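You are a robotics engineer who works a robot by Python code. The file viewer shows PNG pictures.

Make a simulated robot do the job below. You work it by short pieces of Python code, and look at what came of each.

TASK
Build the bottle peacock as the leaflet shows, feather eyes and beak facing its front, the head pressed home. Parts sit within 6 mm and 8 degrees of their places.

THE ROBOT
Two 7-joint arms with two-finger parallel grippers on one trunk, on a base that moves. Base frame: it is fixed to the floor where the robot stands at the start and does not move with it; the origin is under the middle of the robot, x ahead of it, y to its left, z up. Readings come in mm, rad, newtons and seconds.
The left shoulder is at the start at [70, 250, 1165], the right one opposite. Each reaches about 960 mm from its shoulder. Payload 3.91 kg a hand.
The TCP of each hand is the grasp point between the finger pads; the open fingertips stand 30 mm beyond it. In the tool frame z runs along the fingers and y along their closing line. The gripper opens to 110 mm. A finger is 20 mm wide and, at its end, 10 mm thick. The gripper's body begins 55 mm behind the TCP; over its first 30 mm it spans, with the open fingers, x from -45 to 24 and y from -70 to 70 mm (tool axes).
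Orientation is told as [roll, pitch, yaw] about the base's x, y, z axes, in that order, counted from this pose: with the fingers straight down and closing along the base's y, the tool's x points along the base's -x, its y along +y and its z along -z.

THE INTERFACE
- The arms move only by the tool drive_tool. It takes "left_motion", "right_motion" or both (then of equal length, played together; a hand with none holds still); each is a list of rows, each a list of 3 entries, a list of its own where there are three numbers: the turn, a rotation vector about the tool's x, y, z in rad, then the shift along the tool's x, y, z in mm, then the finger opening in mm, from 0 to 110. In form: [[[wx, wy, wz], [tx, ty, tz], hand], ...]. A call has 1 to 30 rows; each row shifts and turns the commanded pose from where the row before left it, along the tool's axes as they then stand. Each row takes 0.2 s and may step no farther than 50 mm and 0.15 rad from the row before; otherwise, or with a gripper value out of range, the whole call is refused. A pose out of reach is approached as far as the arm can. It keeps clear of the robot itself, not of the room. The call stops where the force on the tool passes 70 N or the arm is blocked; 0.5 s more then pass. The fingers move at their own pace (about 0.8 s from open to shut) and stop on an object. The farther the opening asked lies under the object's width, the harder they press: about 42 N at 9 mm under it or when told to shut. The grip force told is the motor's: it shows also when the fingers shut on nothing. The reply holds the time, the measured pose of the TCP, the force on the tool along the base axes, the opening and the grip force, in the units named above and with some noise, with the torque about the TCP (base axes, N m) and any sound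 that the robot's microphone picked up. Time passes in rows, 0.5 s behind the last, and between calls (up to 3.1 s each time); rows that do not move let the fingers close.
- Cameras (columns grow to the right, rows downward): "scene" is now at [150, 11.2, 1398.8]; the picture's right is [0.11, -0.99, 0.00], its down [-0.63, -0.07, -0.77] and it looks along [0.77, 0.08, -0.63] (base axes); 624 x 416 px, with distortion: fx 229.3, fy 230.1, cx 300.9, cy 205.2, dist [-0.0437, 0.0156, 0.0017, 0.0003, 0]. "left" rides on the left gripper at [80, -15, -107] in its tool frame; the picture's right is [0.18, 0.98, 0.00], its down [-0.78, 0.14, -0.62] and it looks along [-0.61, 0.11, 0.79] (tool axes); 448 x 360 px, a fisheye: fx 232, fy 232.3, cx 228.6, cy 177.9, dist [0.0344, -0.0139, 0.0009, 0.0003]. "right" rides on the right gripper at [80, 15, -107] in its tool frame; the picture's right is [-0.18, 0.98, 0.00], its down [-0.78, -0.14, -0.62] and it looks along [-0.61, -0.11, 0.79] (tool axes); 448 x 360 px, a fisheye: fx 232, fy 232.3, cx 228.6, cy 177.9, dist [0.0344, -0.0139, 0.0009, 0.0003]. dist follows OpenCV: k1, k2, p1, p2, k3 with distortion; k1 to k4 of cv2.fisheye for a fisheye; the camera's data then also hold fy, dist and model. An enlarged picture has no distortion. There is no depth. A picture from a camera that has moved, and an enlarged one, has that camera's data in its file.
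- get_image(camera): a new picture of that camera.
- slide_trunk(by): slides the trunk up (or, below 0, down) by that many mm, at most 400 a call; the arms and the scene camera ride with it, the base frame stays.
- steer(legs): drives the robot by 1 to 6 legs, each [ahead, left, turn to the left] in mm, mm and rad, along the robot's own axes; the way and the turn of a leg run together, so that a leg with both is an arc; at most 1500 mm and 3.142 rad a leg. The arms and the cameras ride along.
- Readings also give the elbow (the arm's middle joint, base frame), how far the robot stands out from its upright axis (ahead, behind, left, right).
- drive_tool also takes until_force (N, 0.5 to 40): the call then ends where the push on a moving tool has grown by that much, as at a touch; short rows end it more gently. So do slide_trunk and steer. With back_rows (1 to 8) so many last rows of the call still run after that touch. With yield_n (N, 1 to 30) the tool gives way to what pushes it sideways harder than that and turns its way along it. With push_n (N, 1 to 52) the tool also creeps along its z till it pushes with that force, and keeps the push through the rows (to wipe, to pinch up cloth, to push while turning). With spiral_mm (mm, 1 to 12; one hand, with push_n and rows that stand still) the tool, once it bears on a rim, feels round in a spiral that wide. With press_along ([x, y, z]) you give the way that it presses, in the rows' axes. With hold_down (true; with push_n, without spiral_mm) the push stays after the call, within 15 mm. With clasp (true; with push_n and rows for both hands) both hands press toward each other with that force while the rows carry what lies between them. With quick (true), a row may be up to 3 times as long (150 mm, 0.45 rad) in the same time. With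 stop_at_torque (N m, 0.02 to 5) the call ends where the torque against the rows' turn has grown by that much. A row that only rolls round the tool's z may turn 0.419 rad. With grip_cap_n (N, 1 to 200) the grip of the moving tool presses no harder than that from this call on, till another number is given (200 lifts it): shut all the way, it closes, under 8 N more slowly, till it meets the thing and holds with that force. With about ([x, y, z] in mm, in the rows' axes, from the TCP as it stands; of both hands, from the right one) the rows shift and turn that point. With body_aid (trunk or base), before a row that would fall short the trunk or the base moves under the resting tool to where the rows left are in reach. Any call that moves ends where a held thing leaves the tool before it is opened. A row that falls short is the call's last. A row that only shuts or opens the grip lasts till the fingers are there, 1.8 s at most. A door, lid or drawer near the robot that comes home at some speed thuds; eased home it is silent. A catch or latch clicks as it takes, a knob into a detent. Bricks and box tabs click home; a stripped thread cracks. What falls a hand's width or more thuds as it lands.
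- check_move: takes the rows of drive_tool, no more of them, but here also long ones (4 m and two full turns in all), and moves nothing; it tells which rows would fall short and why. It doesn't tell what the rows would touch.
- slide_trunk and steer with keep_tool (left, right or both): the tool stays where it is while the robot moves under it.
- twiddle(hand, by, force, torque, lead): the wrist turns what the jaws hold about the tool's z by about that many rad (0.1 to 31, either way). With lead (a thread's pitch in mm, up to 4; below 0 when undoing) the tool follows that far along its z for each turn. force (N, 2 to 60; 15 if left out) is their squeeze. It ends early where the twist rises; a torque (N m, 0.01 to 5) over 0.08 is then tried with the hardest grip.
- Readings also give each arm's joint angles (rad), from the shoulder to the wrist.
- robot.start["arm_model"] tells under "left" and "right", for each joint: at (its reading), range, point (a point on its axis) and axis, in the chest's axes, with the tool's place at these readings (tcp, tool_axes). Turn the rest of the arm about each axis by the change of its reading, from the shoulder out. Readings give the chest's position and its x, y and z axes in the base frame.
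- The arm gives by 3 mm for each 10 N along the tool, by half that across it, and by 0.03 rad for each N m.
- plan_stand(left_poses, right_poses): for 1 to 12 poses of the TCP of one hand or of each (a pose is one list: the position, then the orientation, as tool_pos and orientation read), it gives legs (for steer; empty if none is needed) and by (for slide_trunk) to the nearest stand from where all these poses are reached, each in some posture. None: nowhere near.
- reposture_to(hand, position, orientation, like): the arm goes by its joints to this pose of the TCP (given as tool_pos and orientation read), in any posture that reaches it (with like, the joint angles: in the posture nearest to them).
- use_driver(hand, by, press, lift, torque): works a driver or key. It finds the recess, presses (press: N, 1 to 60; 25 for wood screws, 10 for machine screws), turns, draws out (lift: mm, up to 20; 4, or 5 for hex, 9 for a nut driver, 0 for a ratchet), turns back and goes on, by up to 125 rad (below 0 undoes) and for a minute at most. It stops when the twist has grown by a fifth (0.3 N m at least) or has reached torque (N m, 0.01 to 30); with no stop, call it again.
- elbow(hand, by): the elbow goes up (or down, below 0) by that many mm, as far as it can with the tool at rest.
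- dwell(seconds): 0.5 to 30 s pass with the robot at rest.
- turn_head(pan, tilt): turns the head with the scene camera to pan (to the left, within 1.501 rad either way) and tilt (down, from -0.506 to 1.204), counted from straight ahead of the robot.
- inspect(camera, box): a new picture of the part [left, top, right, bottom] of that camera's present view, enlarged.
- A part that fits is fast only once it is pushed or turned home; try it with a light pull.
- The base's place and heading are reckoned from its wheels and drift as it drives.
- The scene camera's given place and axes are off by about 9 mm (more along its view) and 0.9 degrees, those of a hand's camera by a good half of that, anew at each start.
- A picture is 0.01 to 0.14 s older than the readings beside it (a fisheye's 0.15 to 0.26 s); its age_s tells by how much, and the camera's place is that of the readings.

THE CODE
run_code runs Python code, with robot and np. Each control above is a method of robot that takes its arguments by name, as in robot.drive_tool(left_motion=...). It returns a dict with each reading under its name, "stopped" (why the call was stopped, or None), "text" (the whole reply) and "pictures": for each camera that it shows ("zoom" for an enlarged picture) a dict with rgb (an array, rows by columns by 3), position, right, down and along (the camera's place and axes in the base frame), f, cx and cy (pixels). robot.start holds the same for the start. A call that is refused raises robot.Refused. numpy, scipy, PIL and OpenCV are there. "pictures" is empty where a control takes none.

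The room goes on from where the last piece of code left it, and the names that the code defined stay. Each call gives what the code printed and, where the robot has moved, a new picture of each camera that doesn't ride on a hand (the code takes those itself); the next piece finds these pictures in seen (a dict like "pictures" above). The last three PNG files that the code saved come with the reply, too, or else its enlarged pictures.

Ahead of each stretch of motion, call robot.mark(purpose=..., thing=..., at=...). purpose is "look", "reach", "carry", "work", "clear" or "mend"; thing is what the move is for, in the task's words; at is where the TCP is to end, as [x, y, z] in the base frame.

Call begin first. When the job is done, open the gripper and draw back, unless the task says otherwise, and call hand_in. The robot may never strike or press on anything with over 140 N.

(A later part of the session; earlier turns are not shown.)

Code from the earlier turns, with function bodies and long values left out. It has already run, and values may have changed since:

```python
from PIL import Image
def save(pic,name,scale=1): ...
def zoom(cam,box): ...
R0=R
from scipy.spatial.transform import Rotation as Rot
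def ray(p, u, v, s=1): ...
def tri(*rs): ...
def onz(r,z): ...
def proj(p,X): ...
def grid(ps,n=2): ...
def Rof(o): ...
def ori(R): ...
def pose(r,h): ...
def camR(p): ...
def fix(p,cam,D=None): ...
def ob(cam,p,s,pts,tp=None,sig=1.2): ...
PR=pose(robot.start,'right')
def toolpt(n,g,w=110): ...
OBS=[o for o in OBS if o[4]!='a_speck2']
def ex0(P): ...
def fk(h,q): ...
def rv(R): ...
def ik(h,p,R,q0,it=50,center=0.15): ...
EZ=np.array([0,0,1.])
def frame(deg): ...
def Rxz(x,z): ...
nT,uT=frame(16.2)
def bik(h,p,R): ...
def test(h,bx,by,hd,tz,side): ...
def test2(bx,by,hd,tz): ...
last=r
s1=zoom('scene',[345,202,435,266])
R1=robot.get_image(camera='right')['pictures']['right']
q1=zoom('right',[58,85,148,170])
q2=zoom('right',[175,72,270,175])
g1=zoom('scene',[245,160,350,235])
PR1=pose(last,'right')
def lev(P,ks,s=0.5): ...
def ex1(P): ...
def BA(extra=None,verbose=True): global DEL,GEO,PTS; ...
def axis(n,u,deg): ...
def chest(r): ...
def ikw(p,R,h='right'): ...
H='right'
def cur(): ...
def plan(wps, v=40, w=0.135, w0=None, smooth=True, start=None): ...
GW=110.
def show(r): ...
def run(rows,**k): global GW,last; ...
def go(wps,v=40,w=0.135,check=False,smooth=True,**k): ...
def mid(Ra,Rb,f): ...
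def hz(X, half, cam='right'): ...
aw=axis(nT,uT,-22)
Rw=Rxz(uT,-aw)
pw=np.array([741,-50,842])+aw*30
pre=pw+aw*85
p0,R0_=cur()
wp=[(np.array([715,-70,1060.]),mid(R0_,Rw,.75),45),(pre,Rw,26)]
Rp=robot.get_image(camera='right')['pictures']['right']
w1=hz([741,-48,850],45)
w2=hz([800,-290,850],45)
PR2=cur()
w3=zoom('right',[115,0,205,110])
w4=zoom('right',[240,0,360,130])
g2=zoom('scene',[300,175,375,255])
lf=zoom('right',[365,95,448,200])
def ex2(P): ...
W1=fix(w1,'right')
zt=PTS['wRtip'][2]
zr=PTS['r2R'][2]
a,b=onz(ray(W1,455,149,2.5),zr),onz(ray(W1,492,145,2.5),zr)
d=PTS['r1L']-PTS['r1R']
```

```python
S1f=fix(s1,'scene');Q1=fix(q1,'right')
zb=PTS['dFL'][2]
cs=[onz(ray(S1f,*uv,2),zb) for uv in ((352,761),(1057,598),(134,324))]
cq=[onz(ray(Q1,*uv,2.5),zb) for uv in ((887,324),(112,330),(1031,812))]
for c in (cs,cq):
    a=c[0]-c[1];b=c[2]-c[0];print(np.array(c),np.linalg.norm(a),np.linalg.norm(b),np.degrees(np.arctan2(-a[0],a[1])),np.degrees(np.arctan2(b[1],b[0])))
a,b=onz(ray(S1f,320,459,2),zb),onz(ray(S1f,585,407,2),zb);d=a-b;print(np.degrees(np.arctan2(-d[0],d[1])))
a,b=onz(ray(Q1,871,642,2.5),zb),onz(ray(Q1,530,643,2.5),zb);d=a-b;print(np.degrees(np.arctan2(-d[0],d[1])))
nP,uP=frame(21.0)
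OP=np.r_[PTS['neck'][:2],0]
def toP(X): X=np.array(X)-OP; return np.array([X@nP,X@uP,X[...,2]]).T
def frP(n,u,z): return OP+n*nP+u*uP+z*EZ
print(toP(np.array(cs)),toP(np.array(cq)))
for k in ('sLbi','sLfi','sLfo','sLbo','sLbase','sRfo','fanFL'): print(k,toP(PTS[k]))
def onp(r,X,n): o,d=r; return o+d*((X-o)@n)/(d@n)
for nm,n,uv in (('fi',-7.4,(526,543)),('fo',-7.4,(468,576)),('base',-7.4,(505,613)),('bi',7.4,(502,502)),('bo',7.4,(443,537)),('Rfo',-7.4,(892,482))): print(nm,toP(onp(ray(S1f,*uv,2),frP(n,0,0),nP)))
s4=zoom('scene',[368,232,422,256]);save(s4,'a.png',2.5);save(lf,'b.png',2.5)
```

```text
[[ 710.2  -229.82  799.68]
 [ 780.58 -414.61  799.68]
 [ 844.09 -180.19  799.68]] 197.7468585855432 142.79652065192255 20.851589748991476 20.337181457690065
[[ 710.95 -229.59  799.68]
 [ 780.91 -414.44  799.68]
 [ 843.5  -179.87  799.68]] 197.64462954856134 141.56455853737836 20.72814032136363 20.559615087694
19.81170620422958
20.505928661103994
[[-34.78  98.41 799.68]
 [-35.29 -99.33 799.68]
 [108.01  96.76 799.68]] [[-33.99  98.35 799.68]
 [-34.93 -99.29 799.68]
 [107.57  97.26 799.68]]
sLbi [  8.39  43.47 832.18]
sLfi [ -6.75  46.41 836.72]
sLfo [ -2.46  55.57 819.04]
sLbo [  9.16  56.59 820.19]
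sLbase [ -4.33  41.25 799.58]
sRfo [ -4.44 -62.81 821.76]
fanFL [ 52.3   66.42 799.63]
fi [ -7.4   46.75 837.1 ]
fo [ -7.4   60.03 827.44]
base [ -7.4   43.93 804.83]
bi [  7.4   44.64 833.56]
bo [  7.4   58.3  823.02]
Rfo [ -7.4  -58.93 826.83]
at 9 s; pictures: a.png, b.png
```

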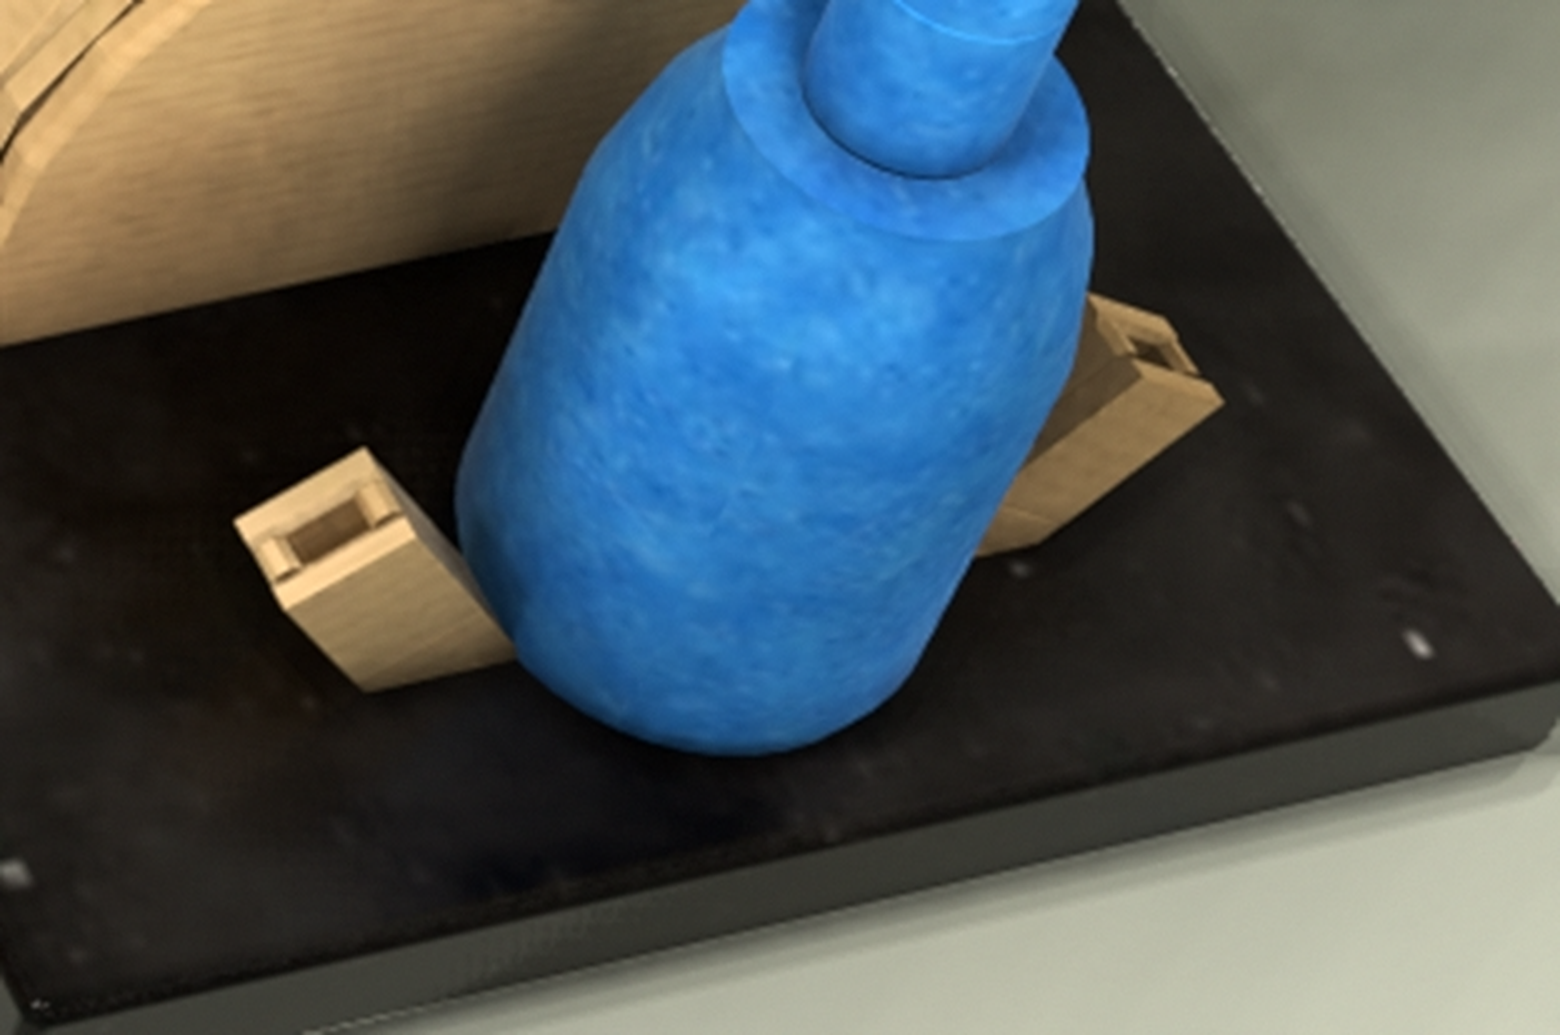

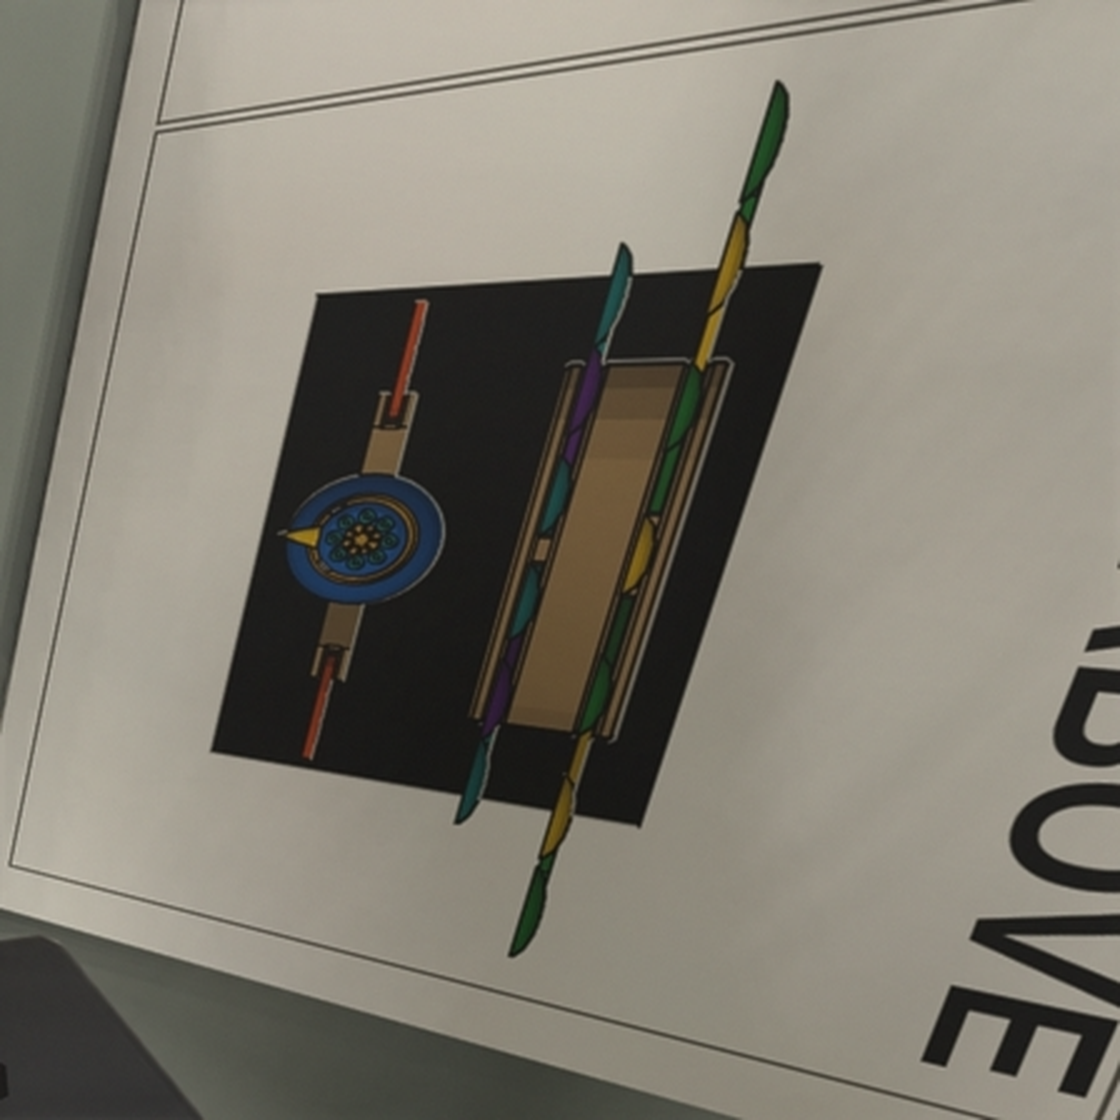

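```python
nP,uP=frame(20.7)
def frT(n,u,z): return n*nT+u*uT+z*EZ
def toT(X): X=np.array(X);return np.array([X@nT,X@uT,X[...,2]]).T
print(toT(PTS['r1L']),toT(PTS['r1R']),toT(PTS['r2R']),toT(PTS['L1']),toT(PTS['L7']))
n2=toT(PTS['r2R'])[0]+7.4
pw=frT(n2+0.4,-254,845)+aw*30
go([(pw,Rw,20)],v=30)
def grip(w=0,**k):
    return run([[[0,0,0],[0,0,0],w]]+[[[0,0,0],[0,0,0],w]]*1,**k)
grip(0)
PGw=cur()
robot.mark(purpose='carry',thing='wing',at=frP(0,95,890).tolist())
p,R=cur()
go([(p+EZ*32,R,0,16),(p+EZ*55,R,0,25)])
w5=hz(frT(n2,-254,860),45); g3=hz(frT(n2,-254,890),36,'scene')
save(w5,'a.png',2.5);save(g3,'b.png',2.5)
```

```text
[622.87  94.21 809.1 ] [ 622.75 -236.49  808.99] [ 687.57 -262.3   808.96] [635.47  85.29 904.32] [ 636.74 -226.99  904.53]
t 10.3 stop None p [741.9, -60.4, 872.9] F [-0.5, 0.1, -0.4] T [-0.02, -0.03, -0.03] w 20.2 g 0.1 q [ 1.08  1.04 -1.43  1.89 -1.7   1.04 -0.52]
  >> ["right joints allow a turn about the tool's z of: [3.491, -2.443]"]
  rows 4 err [0.14 0.31 0.08] [-0.05  0.37 -0.08]
t 11.1 stop None p [741.8, -59.9, 873.1] F [0.1, 0.1, -0.2] T [0.02, 0.0, 0.0] w 2.7 g 41.9 q [ 1.08  1.04 -1.43  1.89 -1.71  1.04 -0.51]
  >> ["right joints allow a turn about the tool's z of: [3.491, -2.443]"]
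t 12.2 stop None p [742.1, -60.1, 925.9] F [-0.5, -0.3, 0.0] T [0.01, 0.01, 0.0] w 2.7 g 42.2 q [ 1.15  1.06 -1.38  1.95 -1.65  1.14 -0.48]
  >> ["right joints allow a turn about the tool's z of: [3.491, -2.443]"]
  rows 4 err [ 0.3 -0.2 -2.2] [0. 0. 0.]
at 12 s; pictures: scene, a.png, b.png
```

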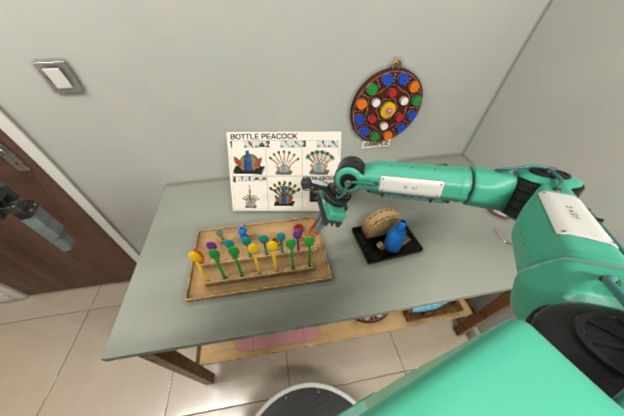

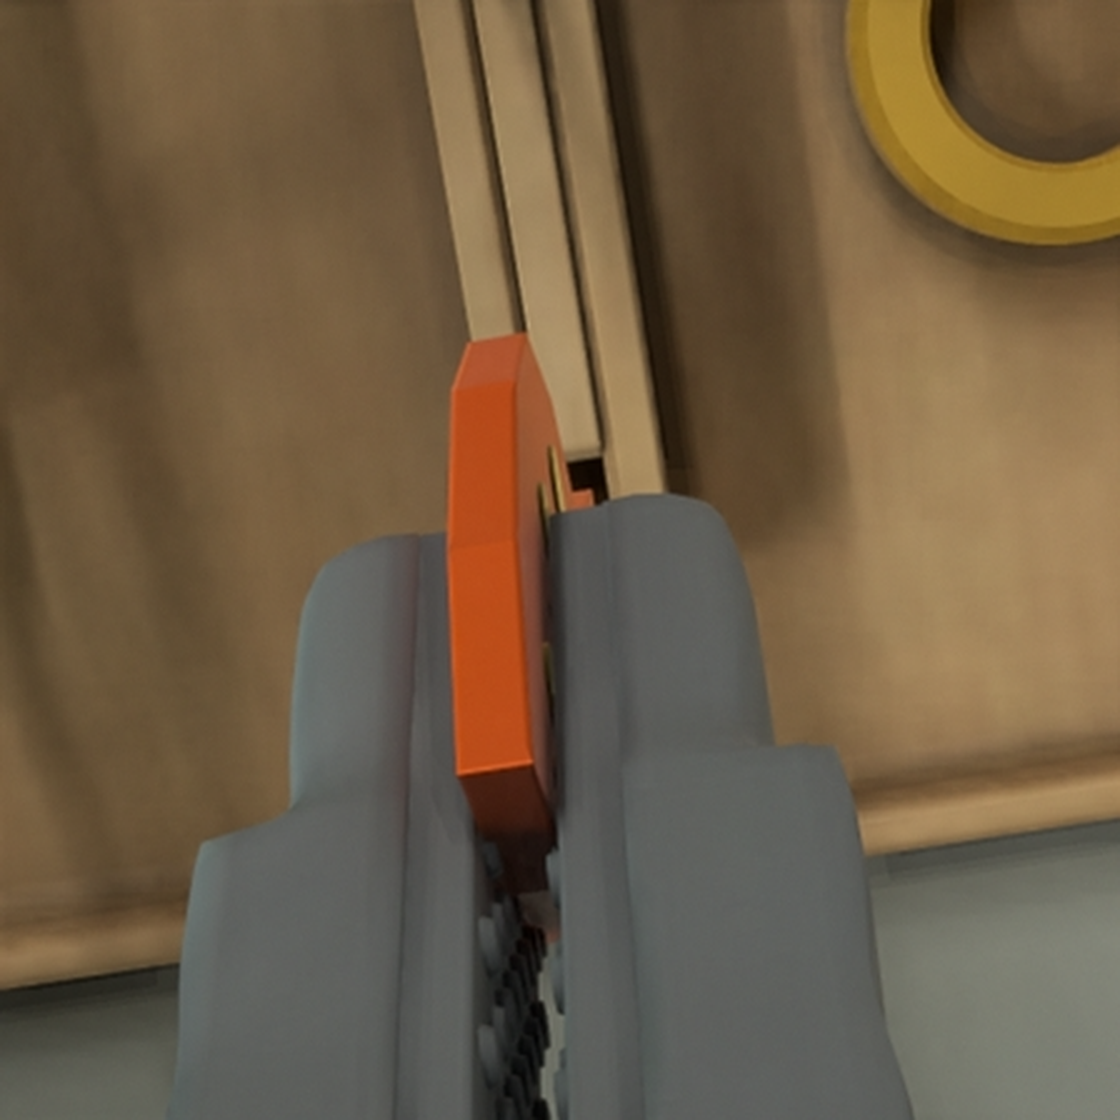

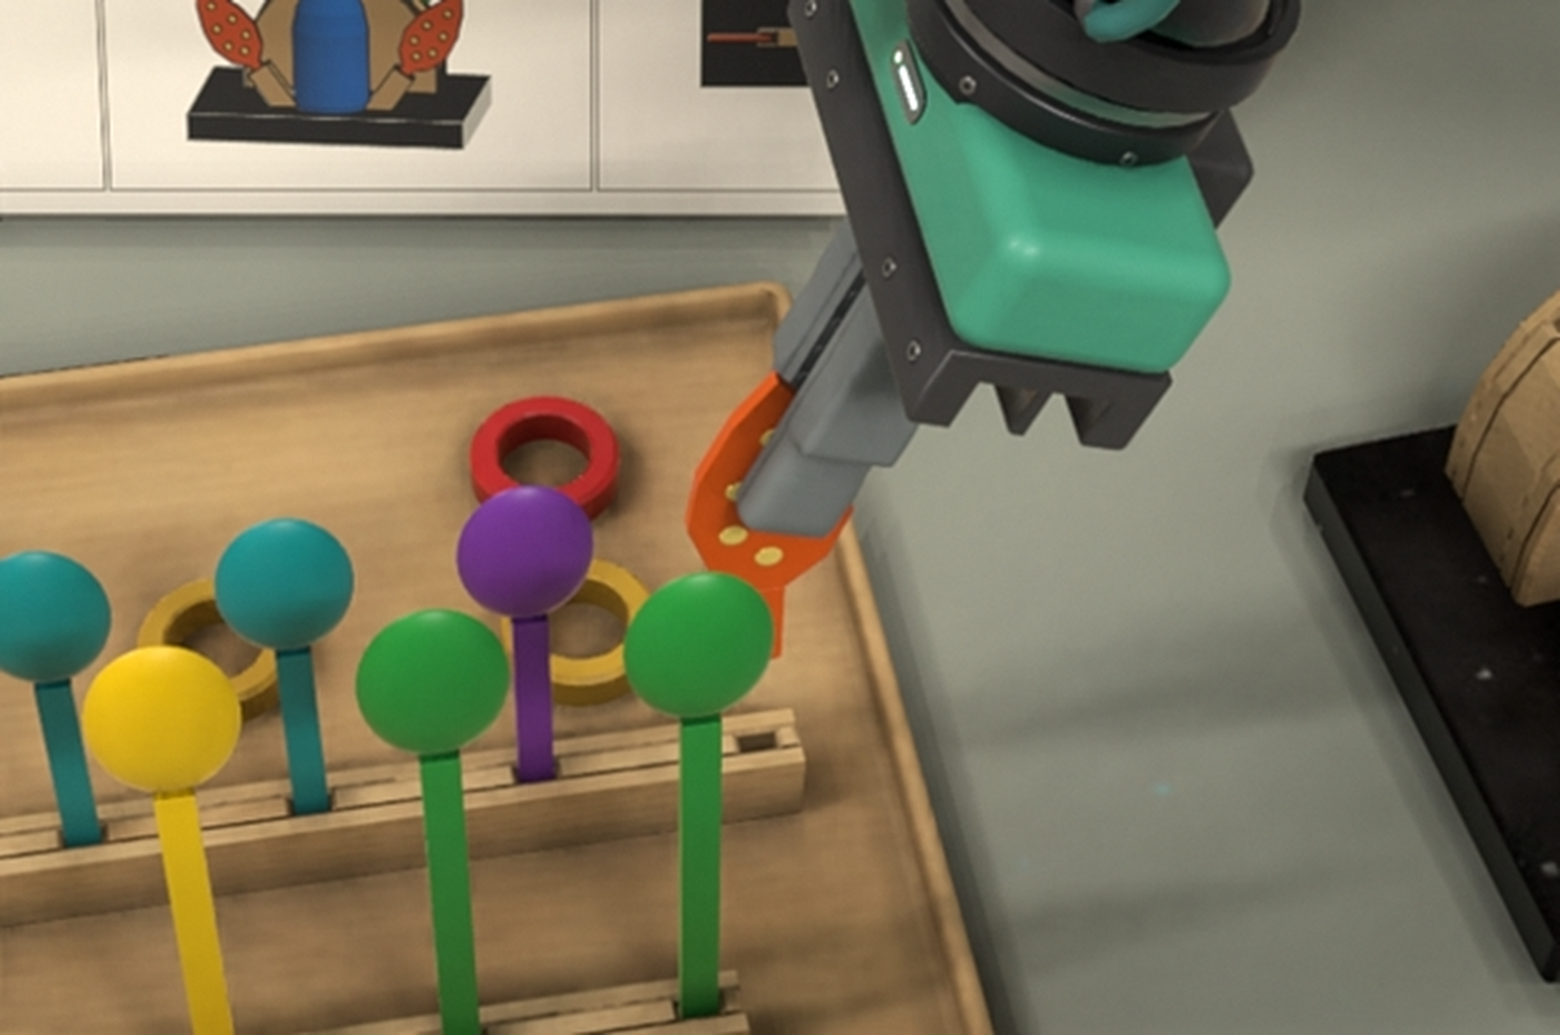

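```python
rr=robot.get_image(camera='right');print(rr['text'][:600], rr.keys())
def picpose(p):
    # tool pose from a right hand picture's nominal camera
    M=camR(p); R=M@MC.T; return p['position']-R@TC,R
p_,R_=PR; MC=R_.T@camR(R0); TC=R_.T@(R0['position']-p_); print(MC,TC)
print(picpose(w5)[0],cur()[0])
p,R=picpose(w5); G3=fix(g3,'scene');W5=fix(w5,'right')
def intool(pic,u,v,s,y,pR):
    p,R=pR; return R.T@(onp(ray(pic,u,v,s),p+R[:,1]*y,R[:,1])-p)
for uv in ((781,656),(783,587),(777,374),(687,517),(768,555)):
    X=intool(G3,*uv,2.5,-1.75,(p,R));print(uv,X,toT(p+R@X))
o,d=ray(W5,593,490,2.5);o=R.T@(o-p);d=R.T@d
for z in (80,85,90): print(o+d*(z-o[2])/d[2])
for uv in ((457,775),(532,764)):
    o,d=ray(W5,*uv,2.5);o=R.T@(o-p);d=R.T@d;print(o+d*(-7-o[2])/d[2])
```

```text
taken dict_keys(['stopped', 'text', 'taken', 'pictures'])
[[-0.18 -0.78 -0.61]
 [ 0.98 -0.14 -0.11]
 [ 0.   -0.62  0.79]] [  80.13   15.63 -106.12]
[741.77 -60.87 926.68] [742.1 -60.1 925.9]
(781, 656) [-23.9   -1.75  83.3 ] [ 693.55 -256.3   840.5 ]
(783, 587) [-13.78  -1.75  59.44] [ 693.58 -255.87  866.42]
(777, 374) [17.   -1.75 -6.68] [ 693.68 -252.14  939.25]
(687, 517) [17.32 -1.75 40.35] [ 693.74 -234.19  895.78]
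(768, 555) [-5.71 -1.75 49.41] [ 693.62 -252.15  878.74]
[-14.06   2.57  80.  ]
[-16.59   2.33  85.  ]
[-19.11   2.09  90.  ]
[16.83 -1.52 -7.  ]
[16.8   1.94 -7.  ]
at 12 s; pictures: none, as the robot has not moved
```

```python
for i in range(5):
    q=robot.get_image(camera='right')['pictures']['right'];print(q['position'],np.round(q['along']*1000,1),np.round(q['right']*1000,1))
for pic,pr in ((R0,PR),(R1,PR1),(w1,PR2),(w5,cur())):
    print(pr[1].T@(pic['position']-pr[0]),np.degrees(rv(MC.T@pr[1].T@camR(pic))))
print(MC.round(4).tolist())
```

```text
[ 747.5  -23.4 1055.1] [ -33.8 -287.1 -957.3] [991.3 112.2 -68.7]
[ 747.5  -23.4 1055.1] [ -33.8 -287.1 -957.3] [991.3 112.2 -68.7]
[ 747.5  -23.4 1055.1] [ -33.8 -287.1 -957.3] [991.3 112.2 -68.7]
[ 747.5  -23.4 1055.1] [ -33.8 -287.1 -957.3] [991.3 112.2 -68.7]
[ 747.5  -23.4 1055.1] [ -33.8 -287.1 -957.3] [991.3 112.2 -68.7]
[  80.13   15.63 -106.12] [-0.  0. -0.]
[  80.33   14.7  -107.26] [0.19 0.16 0.1 ]
[  79.41   15.24 -107.23] [ 0.14 -0.06  0.14]
[  79.52   15.08 -107.32] [ 0.16 -0.01  0.13]
[[-0.1767, -0.7752, -0.6065], [0.9843, -0.1382, -0.1101], [0.0015, -0.6164, 0.7874]]
at 12 s; pictures: none, as the robot has not moved
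```

```python
MC=MC@Rot.from_rotvec(np.radians([0.12,0.02,0.09])).as_matrix(); TC=np.array([80,15,-107.]); print(MC.round(4))
def cur(): return picpose(robot.get_image(camera='right')['pictures']['right'])
mp={id(PR):picpose(R0),id(PR1):picpose(R1),id(PR2):picpose(w1)}
OBS=[o[:5]+(mp.get(id(o[5]),o[5]),)+o[6:] for o in OBS]
ob('scene',g3,2.5,{'S+2':(832,78),'S-2':(888,267),'S-1':(913,351)},picpose(w5),1)
s=BA(ex2)
OP=np.r_[PTS['neck'][:2],0];print(OP)
G3=fix(g3,'scene');pR=picpose(w5)
A=intool(G3,781,656,2.5,-1.75,pR);B=intool(G3,783,587,2.5,-1.75,pR);T=intool(G3,777,374,2.5,-1.75,pR);print(A,B,T)
# wing in the tool: axis (stem end -> tip), end point
def rotn(n,deg): return Rot.from_rotvec(n*np.radians(deg)).as_matrix()
ax_t=(B-A)/np.linalg.norm(B-A); side=np.cross([0,1,0],ax_t); side*=np.sign(side[0])
E_t=A+side*4.5;E_t[1]=0; ax2=(T-E_t)*[1,0,1];print(np.degrees(np.arctan2(ax_t[0],-ax_t[2])),np.degrees(np.arctan2(ax2[0],-ax2[2])),np.linalg.norm(ax2))
ax_t=ax2/np.linalg.norm(ax2)
def place_pose(E_t,ax_t,y_t,X,ax,yw):
    # tool pose that puts part end E_t at X, its axis along ax, its normal y_t along yw
    def F(a,y): y=y-a*(y@a);y=y/np.linalg.norm(y);return np.stack([a,y,np.cross(a,y)],1)
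    R=F(ax,yw)@F(ax_t,np.array(y_t,float)).T
    return X-R@E_t,R
axL=axis(nP,uP,36); ML=frP(0,52.6,830.3)
pt,Rt=place_pose(E_t,ax_t,[0,1,0],ML+axL*12,axL,nP);print(pt,toP(pt),np.degrees(ori(Rt)))
p,R=cur()
wp=[(p+(pt-p)*.5+EZ*20,mid(R,Rt,.55),0),(pt+axL*12,Rt,0),(pt,Rt,0,12)]
go(wp,v=30)
w6=hz(ML,40);g4=hz(ML+EZ*25,35,'scene')
save(w6,'a.png',2.5);save(g4,'b.png',2.5)
```

```text
[[-0.18 -0.78 -0.6 ]
 [ 0.98 -0.14 -0.11]
 [ 0.   -0.61  0.79]]
scene [ 0.35 -0.13  0.88] [ -7.59 -13.62  11.02] +- [0.04 0.04 0.03] [0.36 0.43 0.38]
left [-0.18 -0.19 -0.24] [-1.22 -2.46 11.74] +- [0.06 0.06 0.05] [0.16 0.27 0.46]
right [-0.57 -0.23  0.11] [-3.54  1.21 -5.29] +- [0.05 0.04 0.04] [0.15 0.27 0.48]
geo [  9.76   0.93  31.02  23.32  45.95  25.25 -62.96] rms 0.5698991819482303
[('right', 'r1L', [0.4, 2.0])]
[ 779.02 -309.83    0.  ]
[-24.03  -1.75  83.42] [-13.99  -1.75  59.61] [16.58 -1.75 -6.41]
22.8623081033101 21.712822081984473 98.5659343081337
[ 743.69 -216.34  917.63] [ -0.    99.94 917.63] [  0.   -14.29 -69.3 ]
t 14.2 stop None p [742.9, -216.9, 919.5] F [-0.1, 0.5, -0.6] T [0.0, -0.05, 0.01] w 2.7 g 42.1 q [ 1.23  1.2  -1.53  2.1  -1.94  1.62 -0.48]
  >> ["right joints allow a turn about the tool's z of: [3.491, -2.443]"]
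  rows 8 err [-0.43  0.33  1.4 ] [-0.05  0.04  0.23]
at 14 s; pictures: scene, a.png, b.png
```

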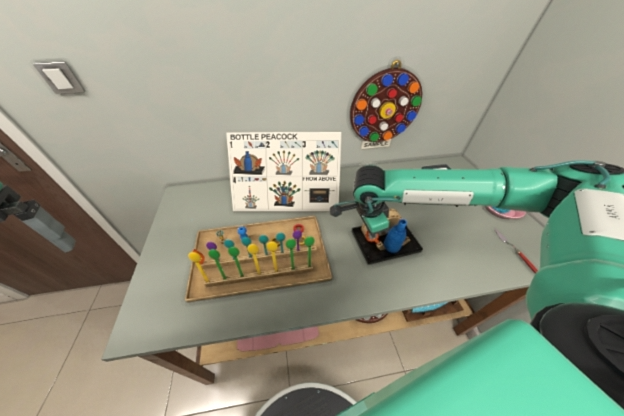

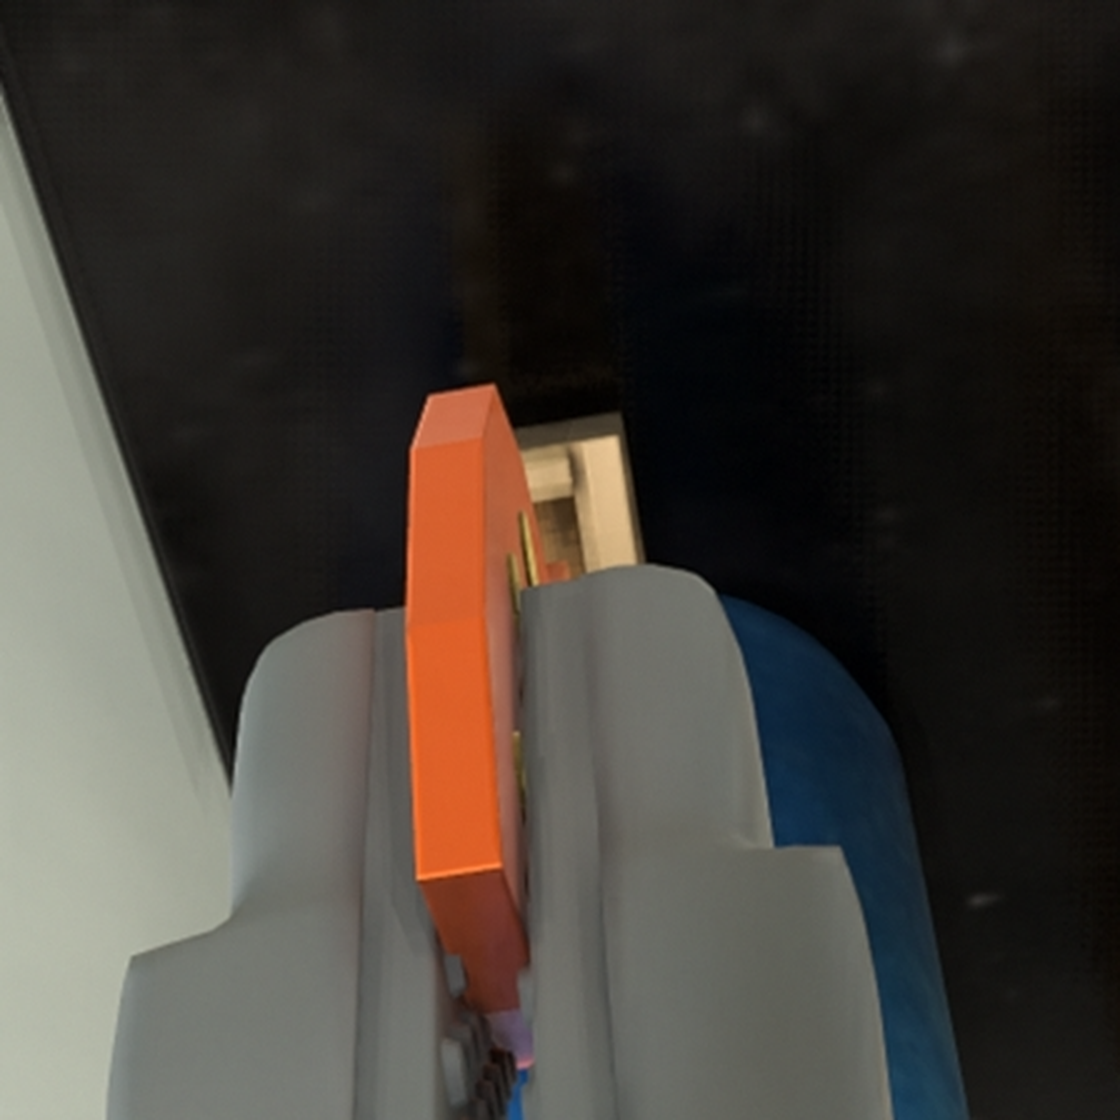

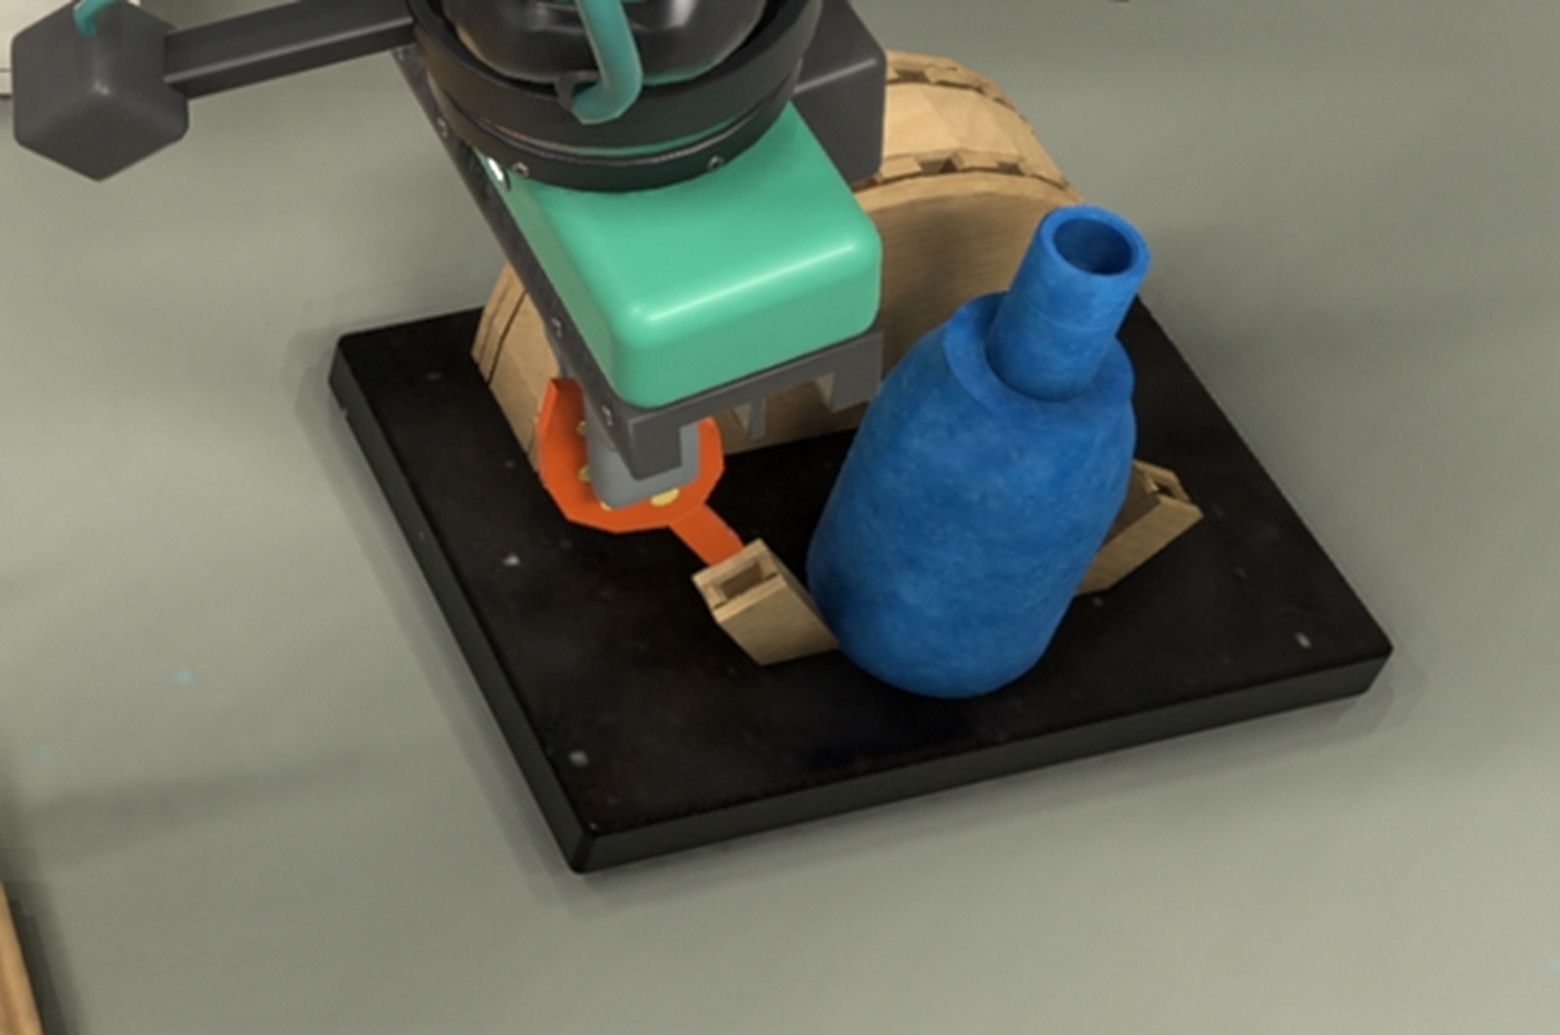

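```python
Rp=robot.get_image(camera='right')['pictures']['right'];save(Rp,'a.png',2)
w7=zoom('right',[255,100,365,210]);save(w7,'b.png',2.5)
w8=zoom('right',[165,65,300,160]);save(w8,'c.png',2.5)
print(proj(fix(w7,'right'),[PTS[k] for k in ('dML','dBL','fanFL')])*2.5,proj(fix(w8,'right'),[PTS[k] for k in ('dFL','dML','sLbo')])*2.5)
```

```text
[[  97.92  -57.86]
 [ 596.44 -115.5 ]
 [ 243.54   53.32]] [[393.95 365.48]
 [810.77 344.93]
 [645.25 651.86]]
at 14 s; pictures: a.png, b.png, c.png
```

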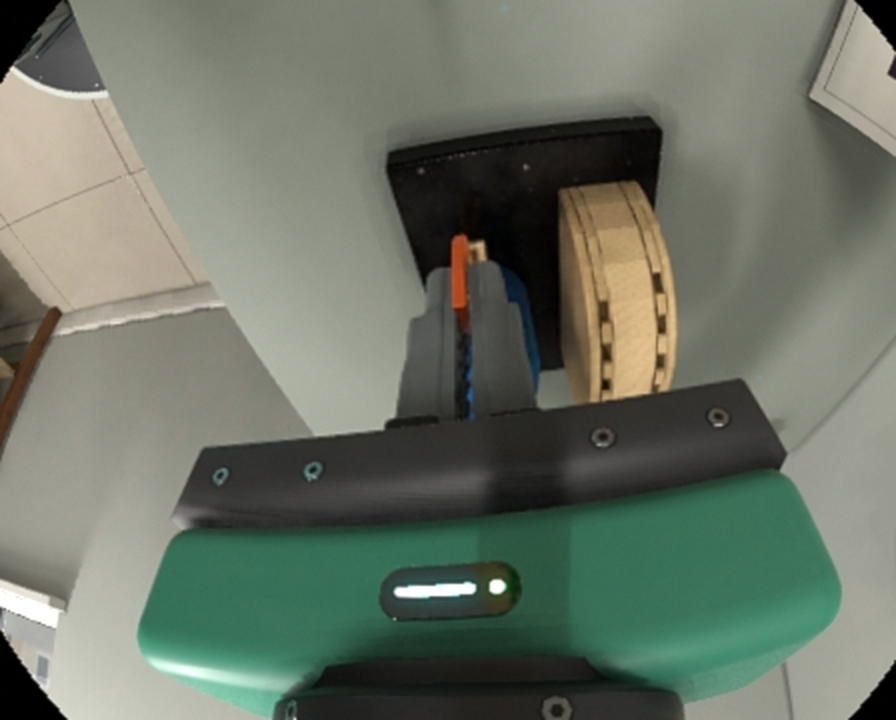

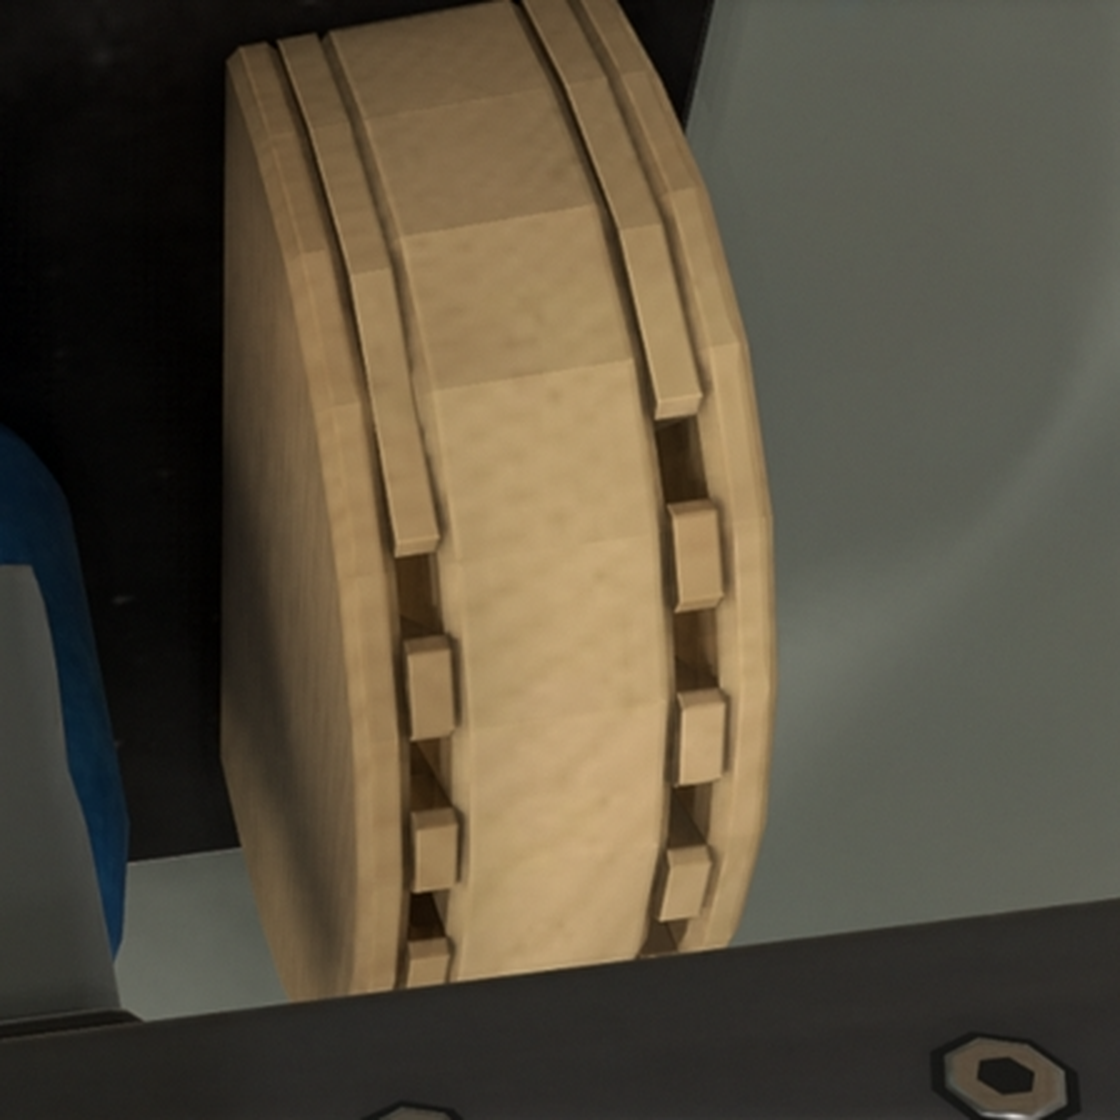

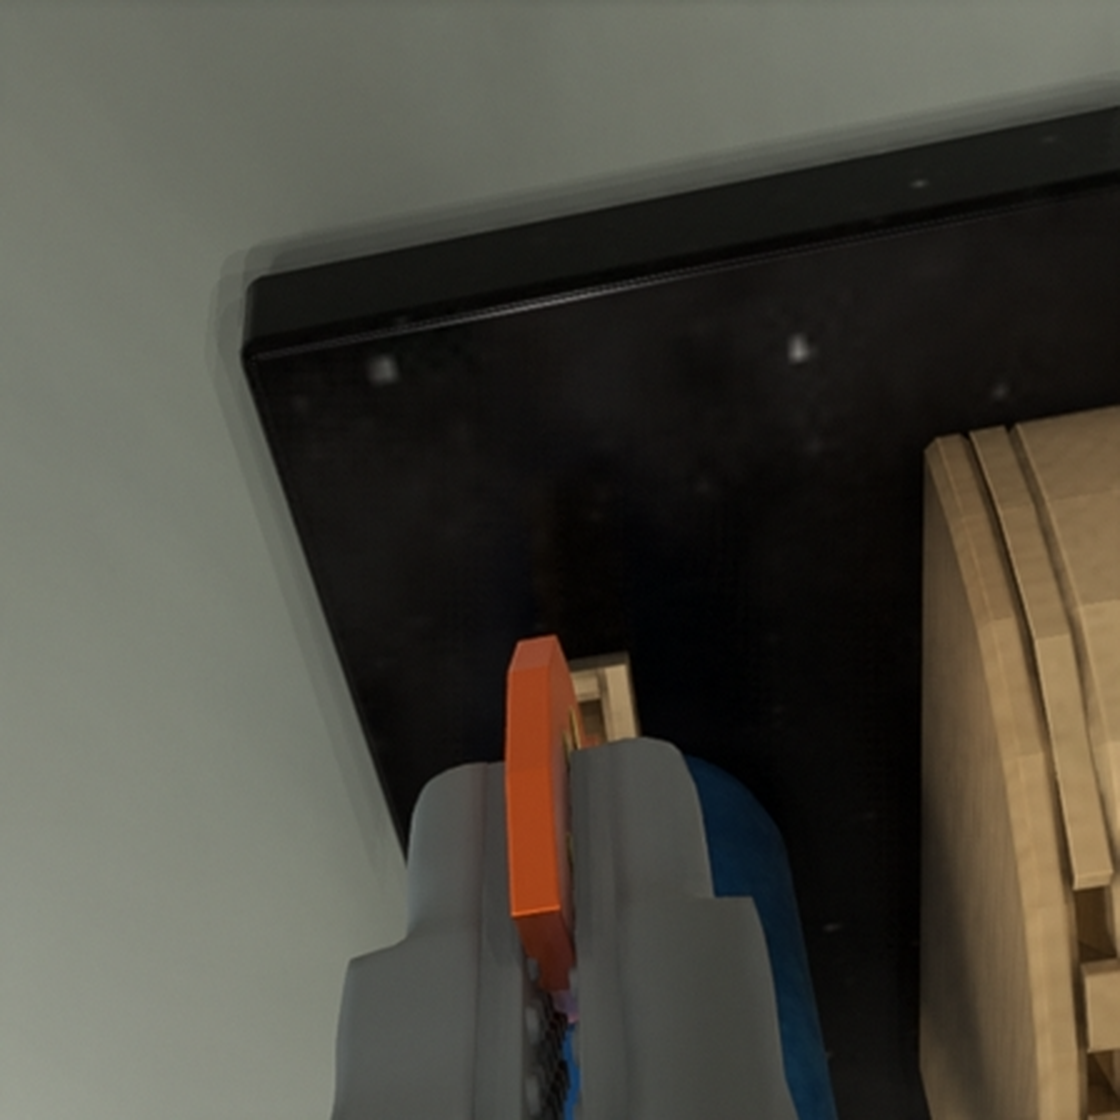

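```python
ob('right',w8,2.5,{'dFL':(384,369),'dML':(798,349)},None,1.5)
ob('right',w6,2.5,{'sLbo':(621,411)},None,2)
ob('scene',g4,2.5,{'sLbo':(692,577),'dFL':(578,758),'dML':(511,560),'dFR':(1302,640),'neck':(1092,247)})
ob('scene',g4,2.5,{'S+2':(442,126),'S-2':(558,326),'S-1':(607,414)},picpose(w6),1.2)
def crop(p,box,s,name):
    im=Image.fromarray(p['rgb']).crop(box); im=im.resize((int(im.width*s),int(im.height*s)),Image.BICUBIC); im.save(name)
    q=dict(p);q['cx']=p['cx']-box[0];q['cy']=p['cy']-box[1];q['rgb']=p['rgb'][box[1]:box[3],box[0]:box[2]];return q
s1c=crop(s1,(150,20,410,160),6,'a.png'); q1c=crop(q1,(110,280,340,390),6,'b.png')
s=BA(ex2)
for k in ('dFL','dML','dFR','neck','sLbo'): print(k,PTS[k],toP(PTS[k]))
```

```text
scene [ 0.33 -0.14  0.89] [ -7.5  -13.76  10.99] +- [0.04 0.04 0.02] [0.34 0.41 0.29]
left [-0.15 -0.24 -0.23] [-1.12 -2.37 11.66] +- [0.05 0.04 0.05] [0.14 0.24 0.36]
right [-0.54 -0.23  0.14] [-3.55  1.31 -5.38] +- [0.04 0.04 0.04] [0.14 0.25 0.36]
geo [  9.76   0.95  31.03  23.34  45.95  25.25 -63.05] rms 0.5788693499824064
[('right', 'r1L', [0.2, 2.1])]
dFL [ 728.88 -229.02  799.55] [-18.34  93.32 799.55]
dML [ 780.47 -217.63  799.77] [ 33.94  85.74 799.77]
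dFR [ 779.64 -394.85  799.47] [-29.47 -79.75 799.47]
neck [ 778.58 -309.78  928.18] [ -0.39   0.2  928.18]
sLbo [ 764.93 -252.3   820.37] [  7.15  58.79 820.37]
at 14 s; pictures: a.png, b.png
```

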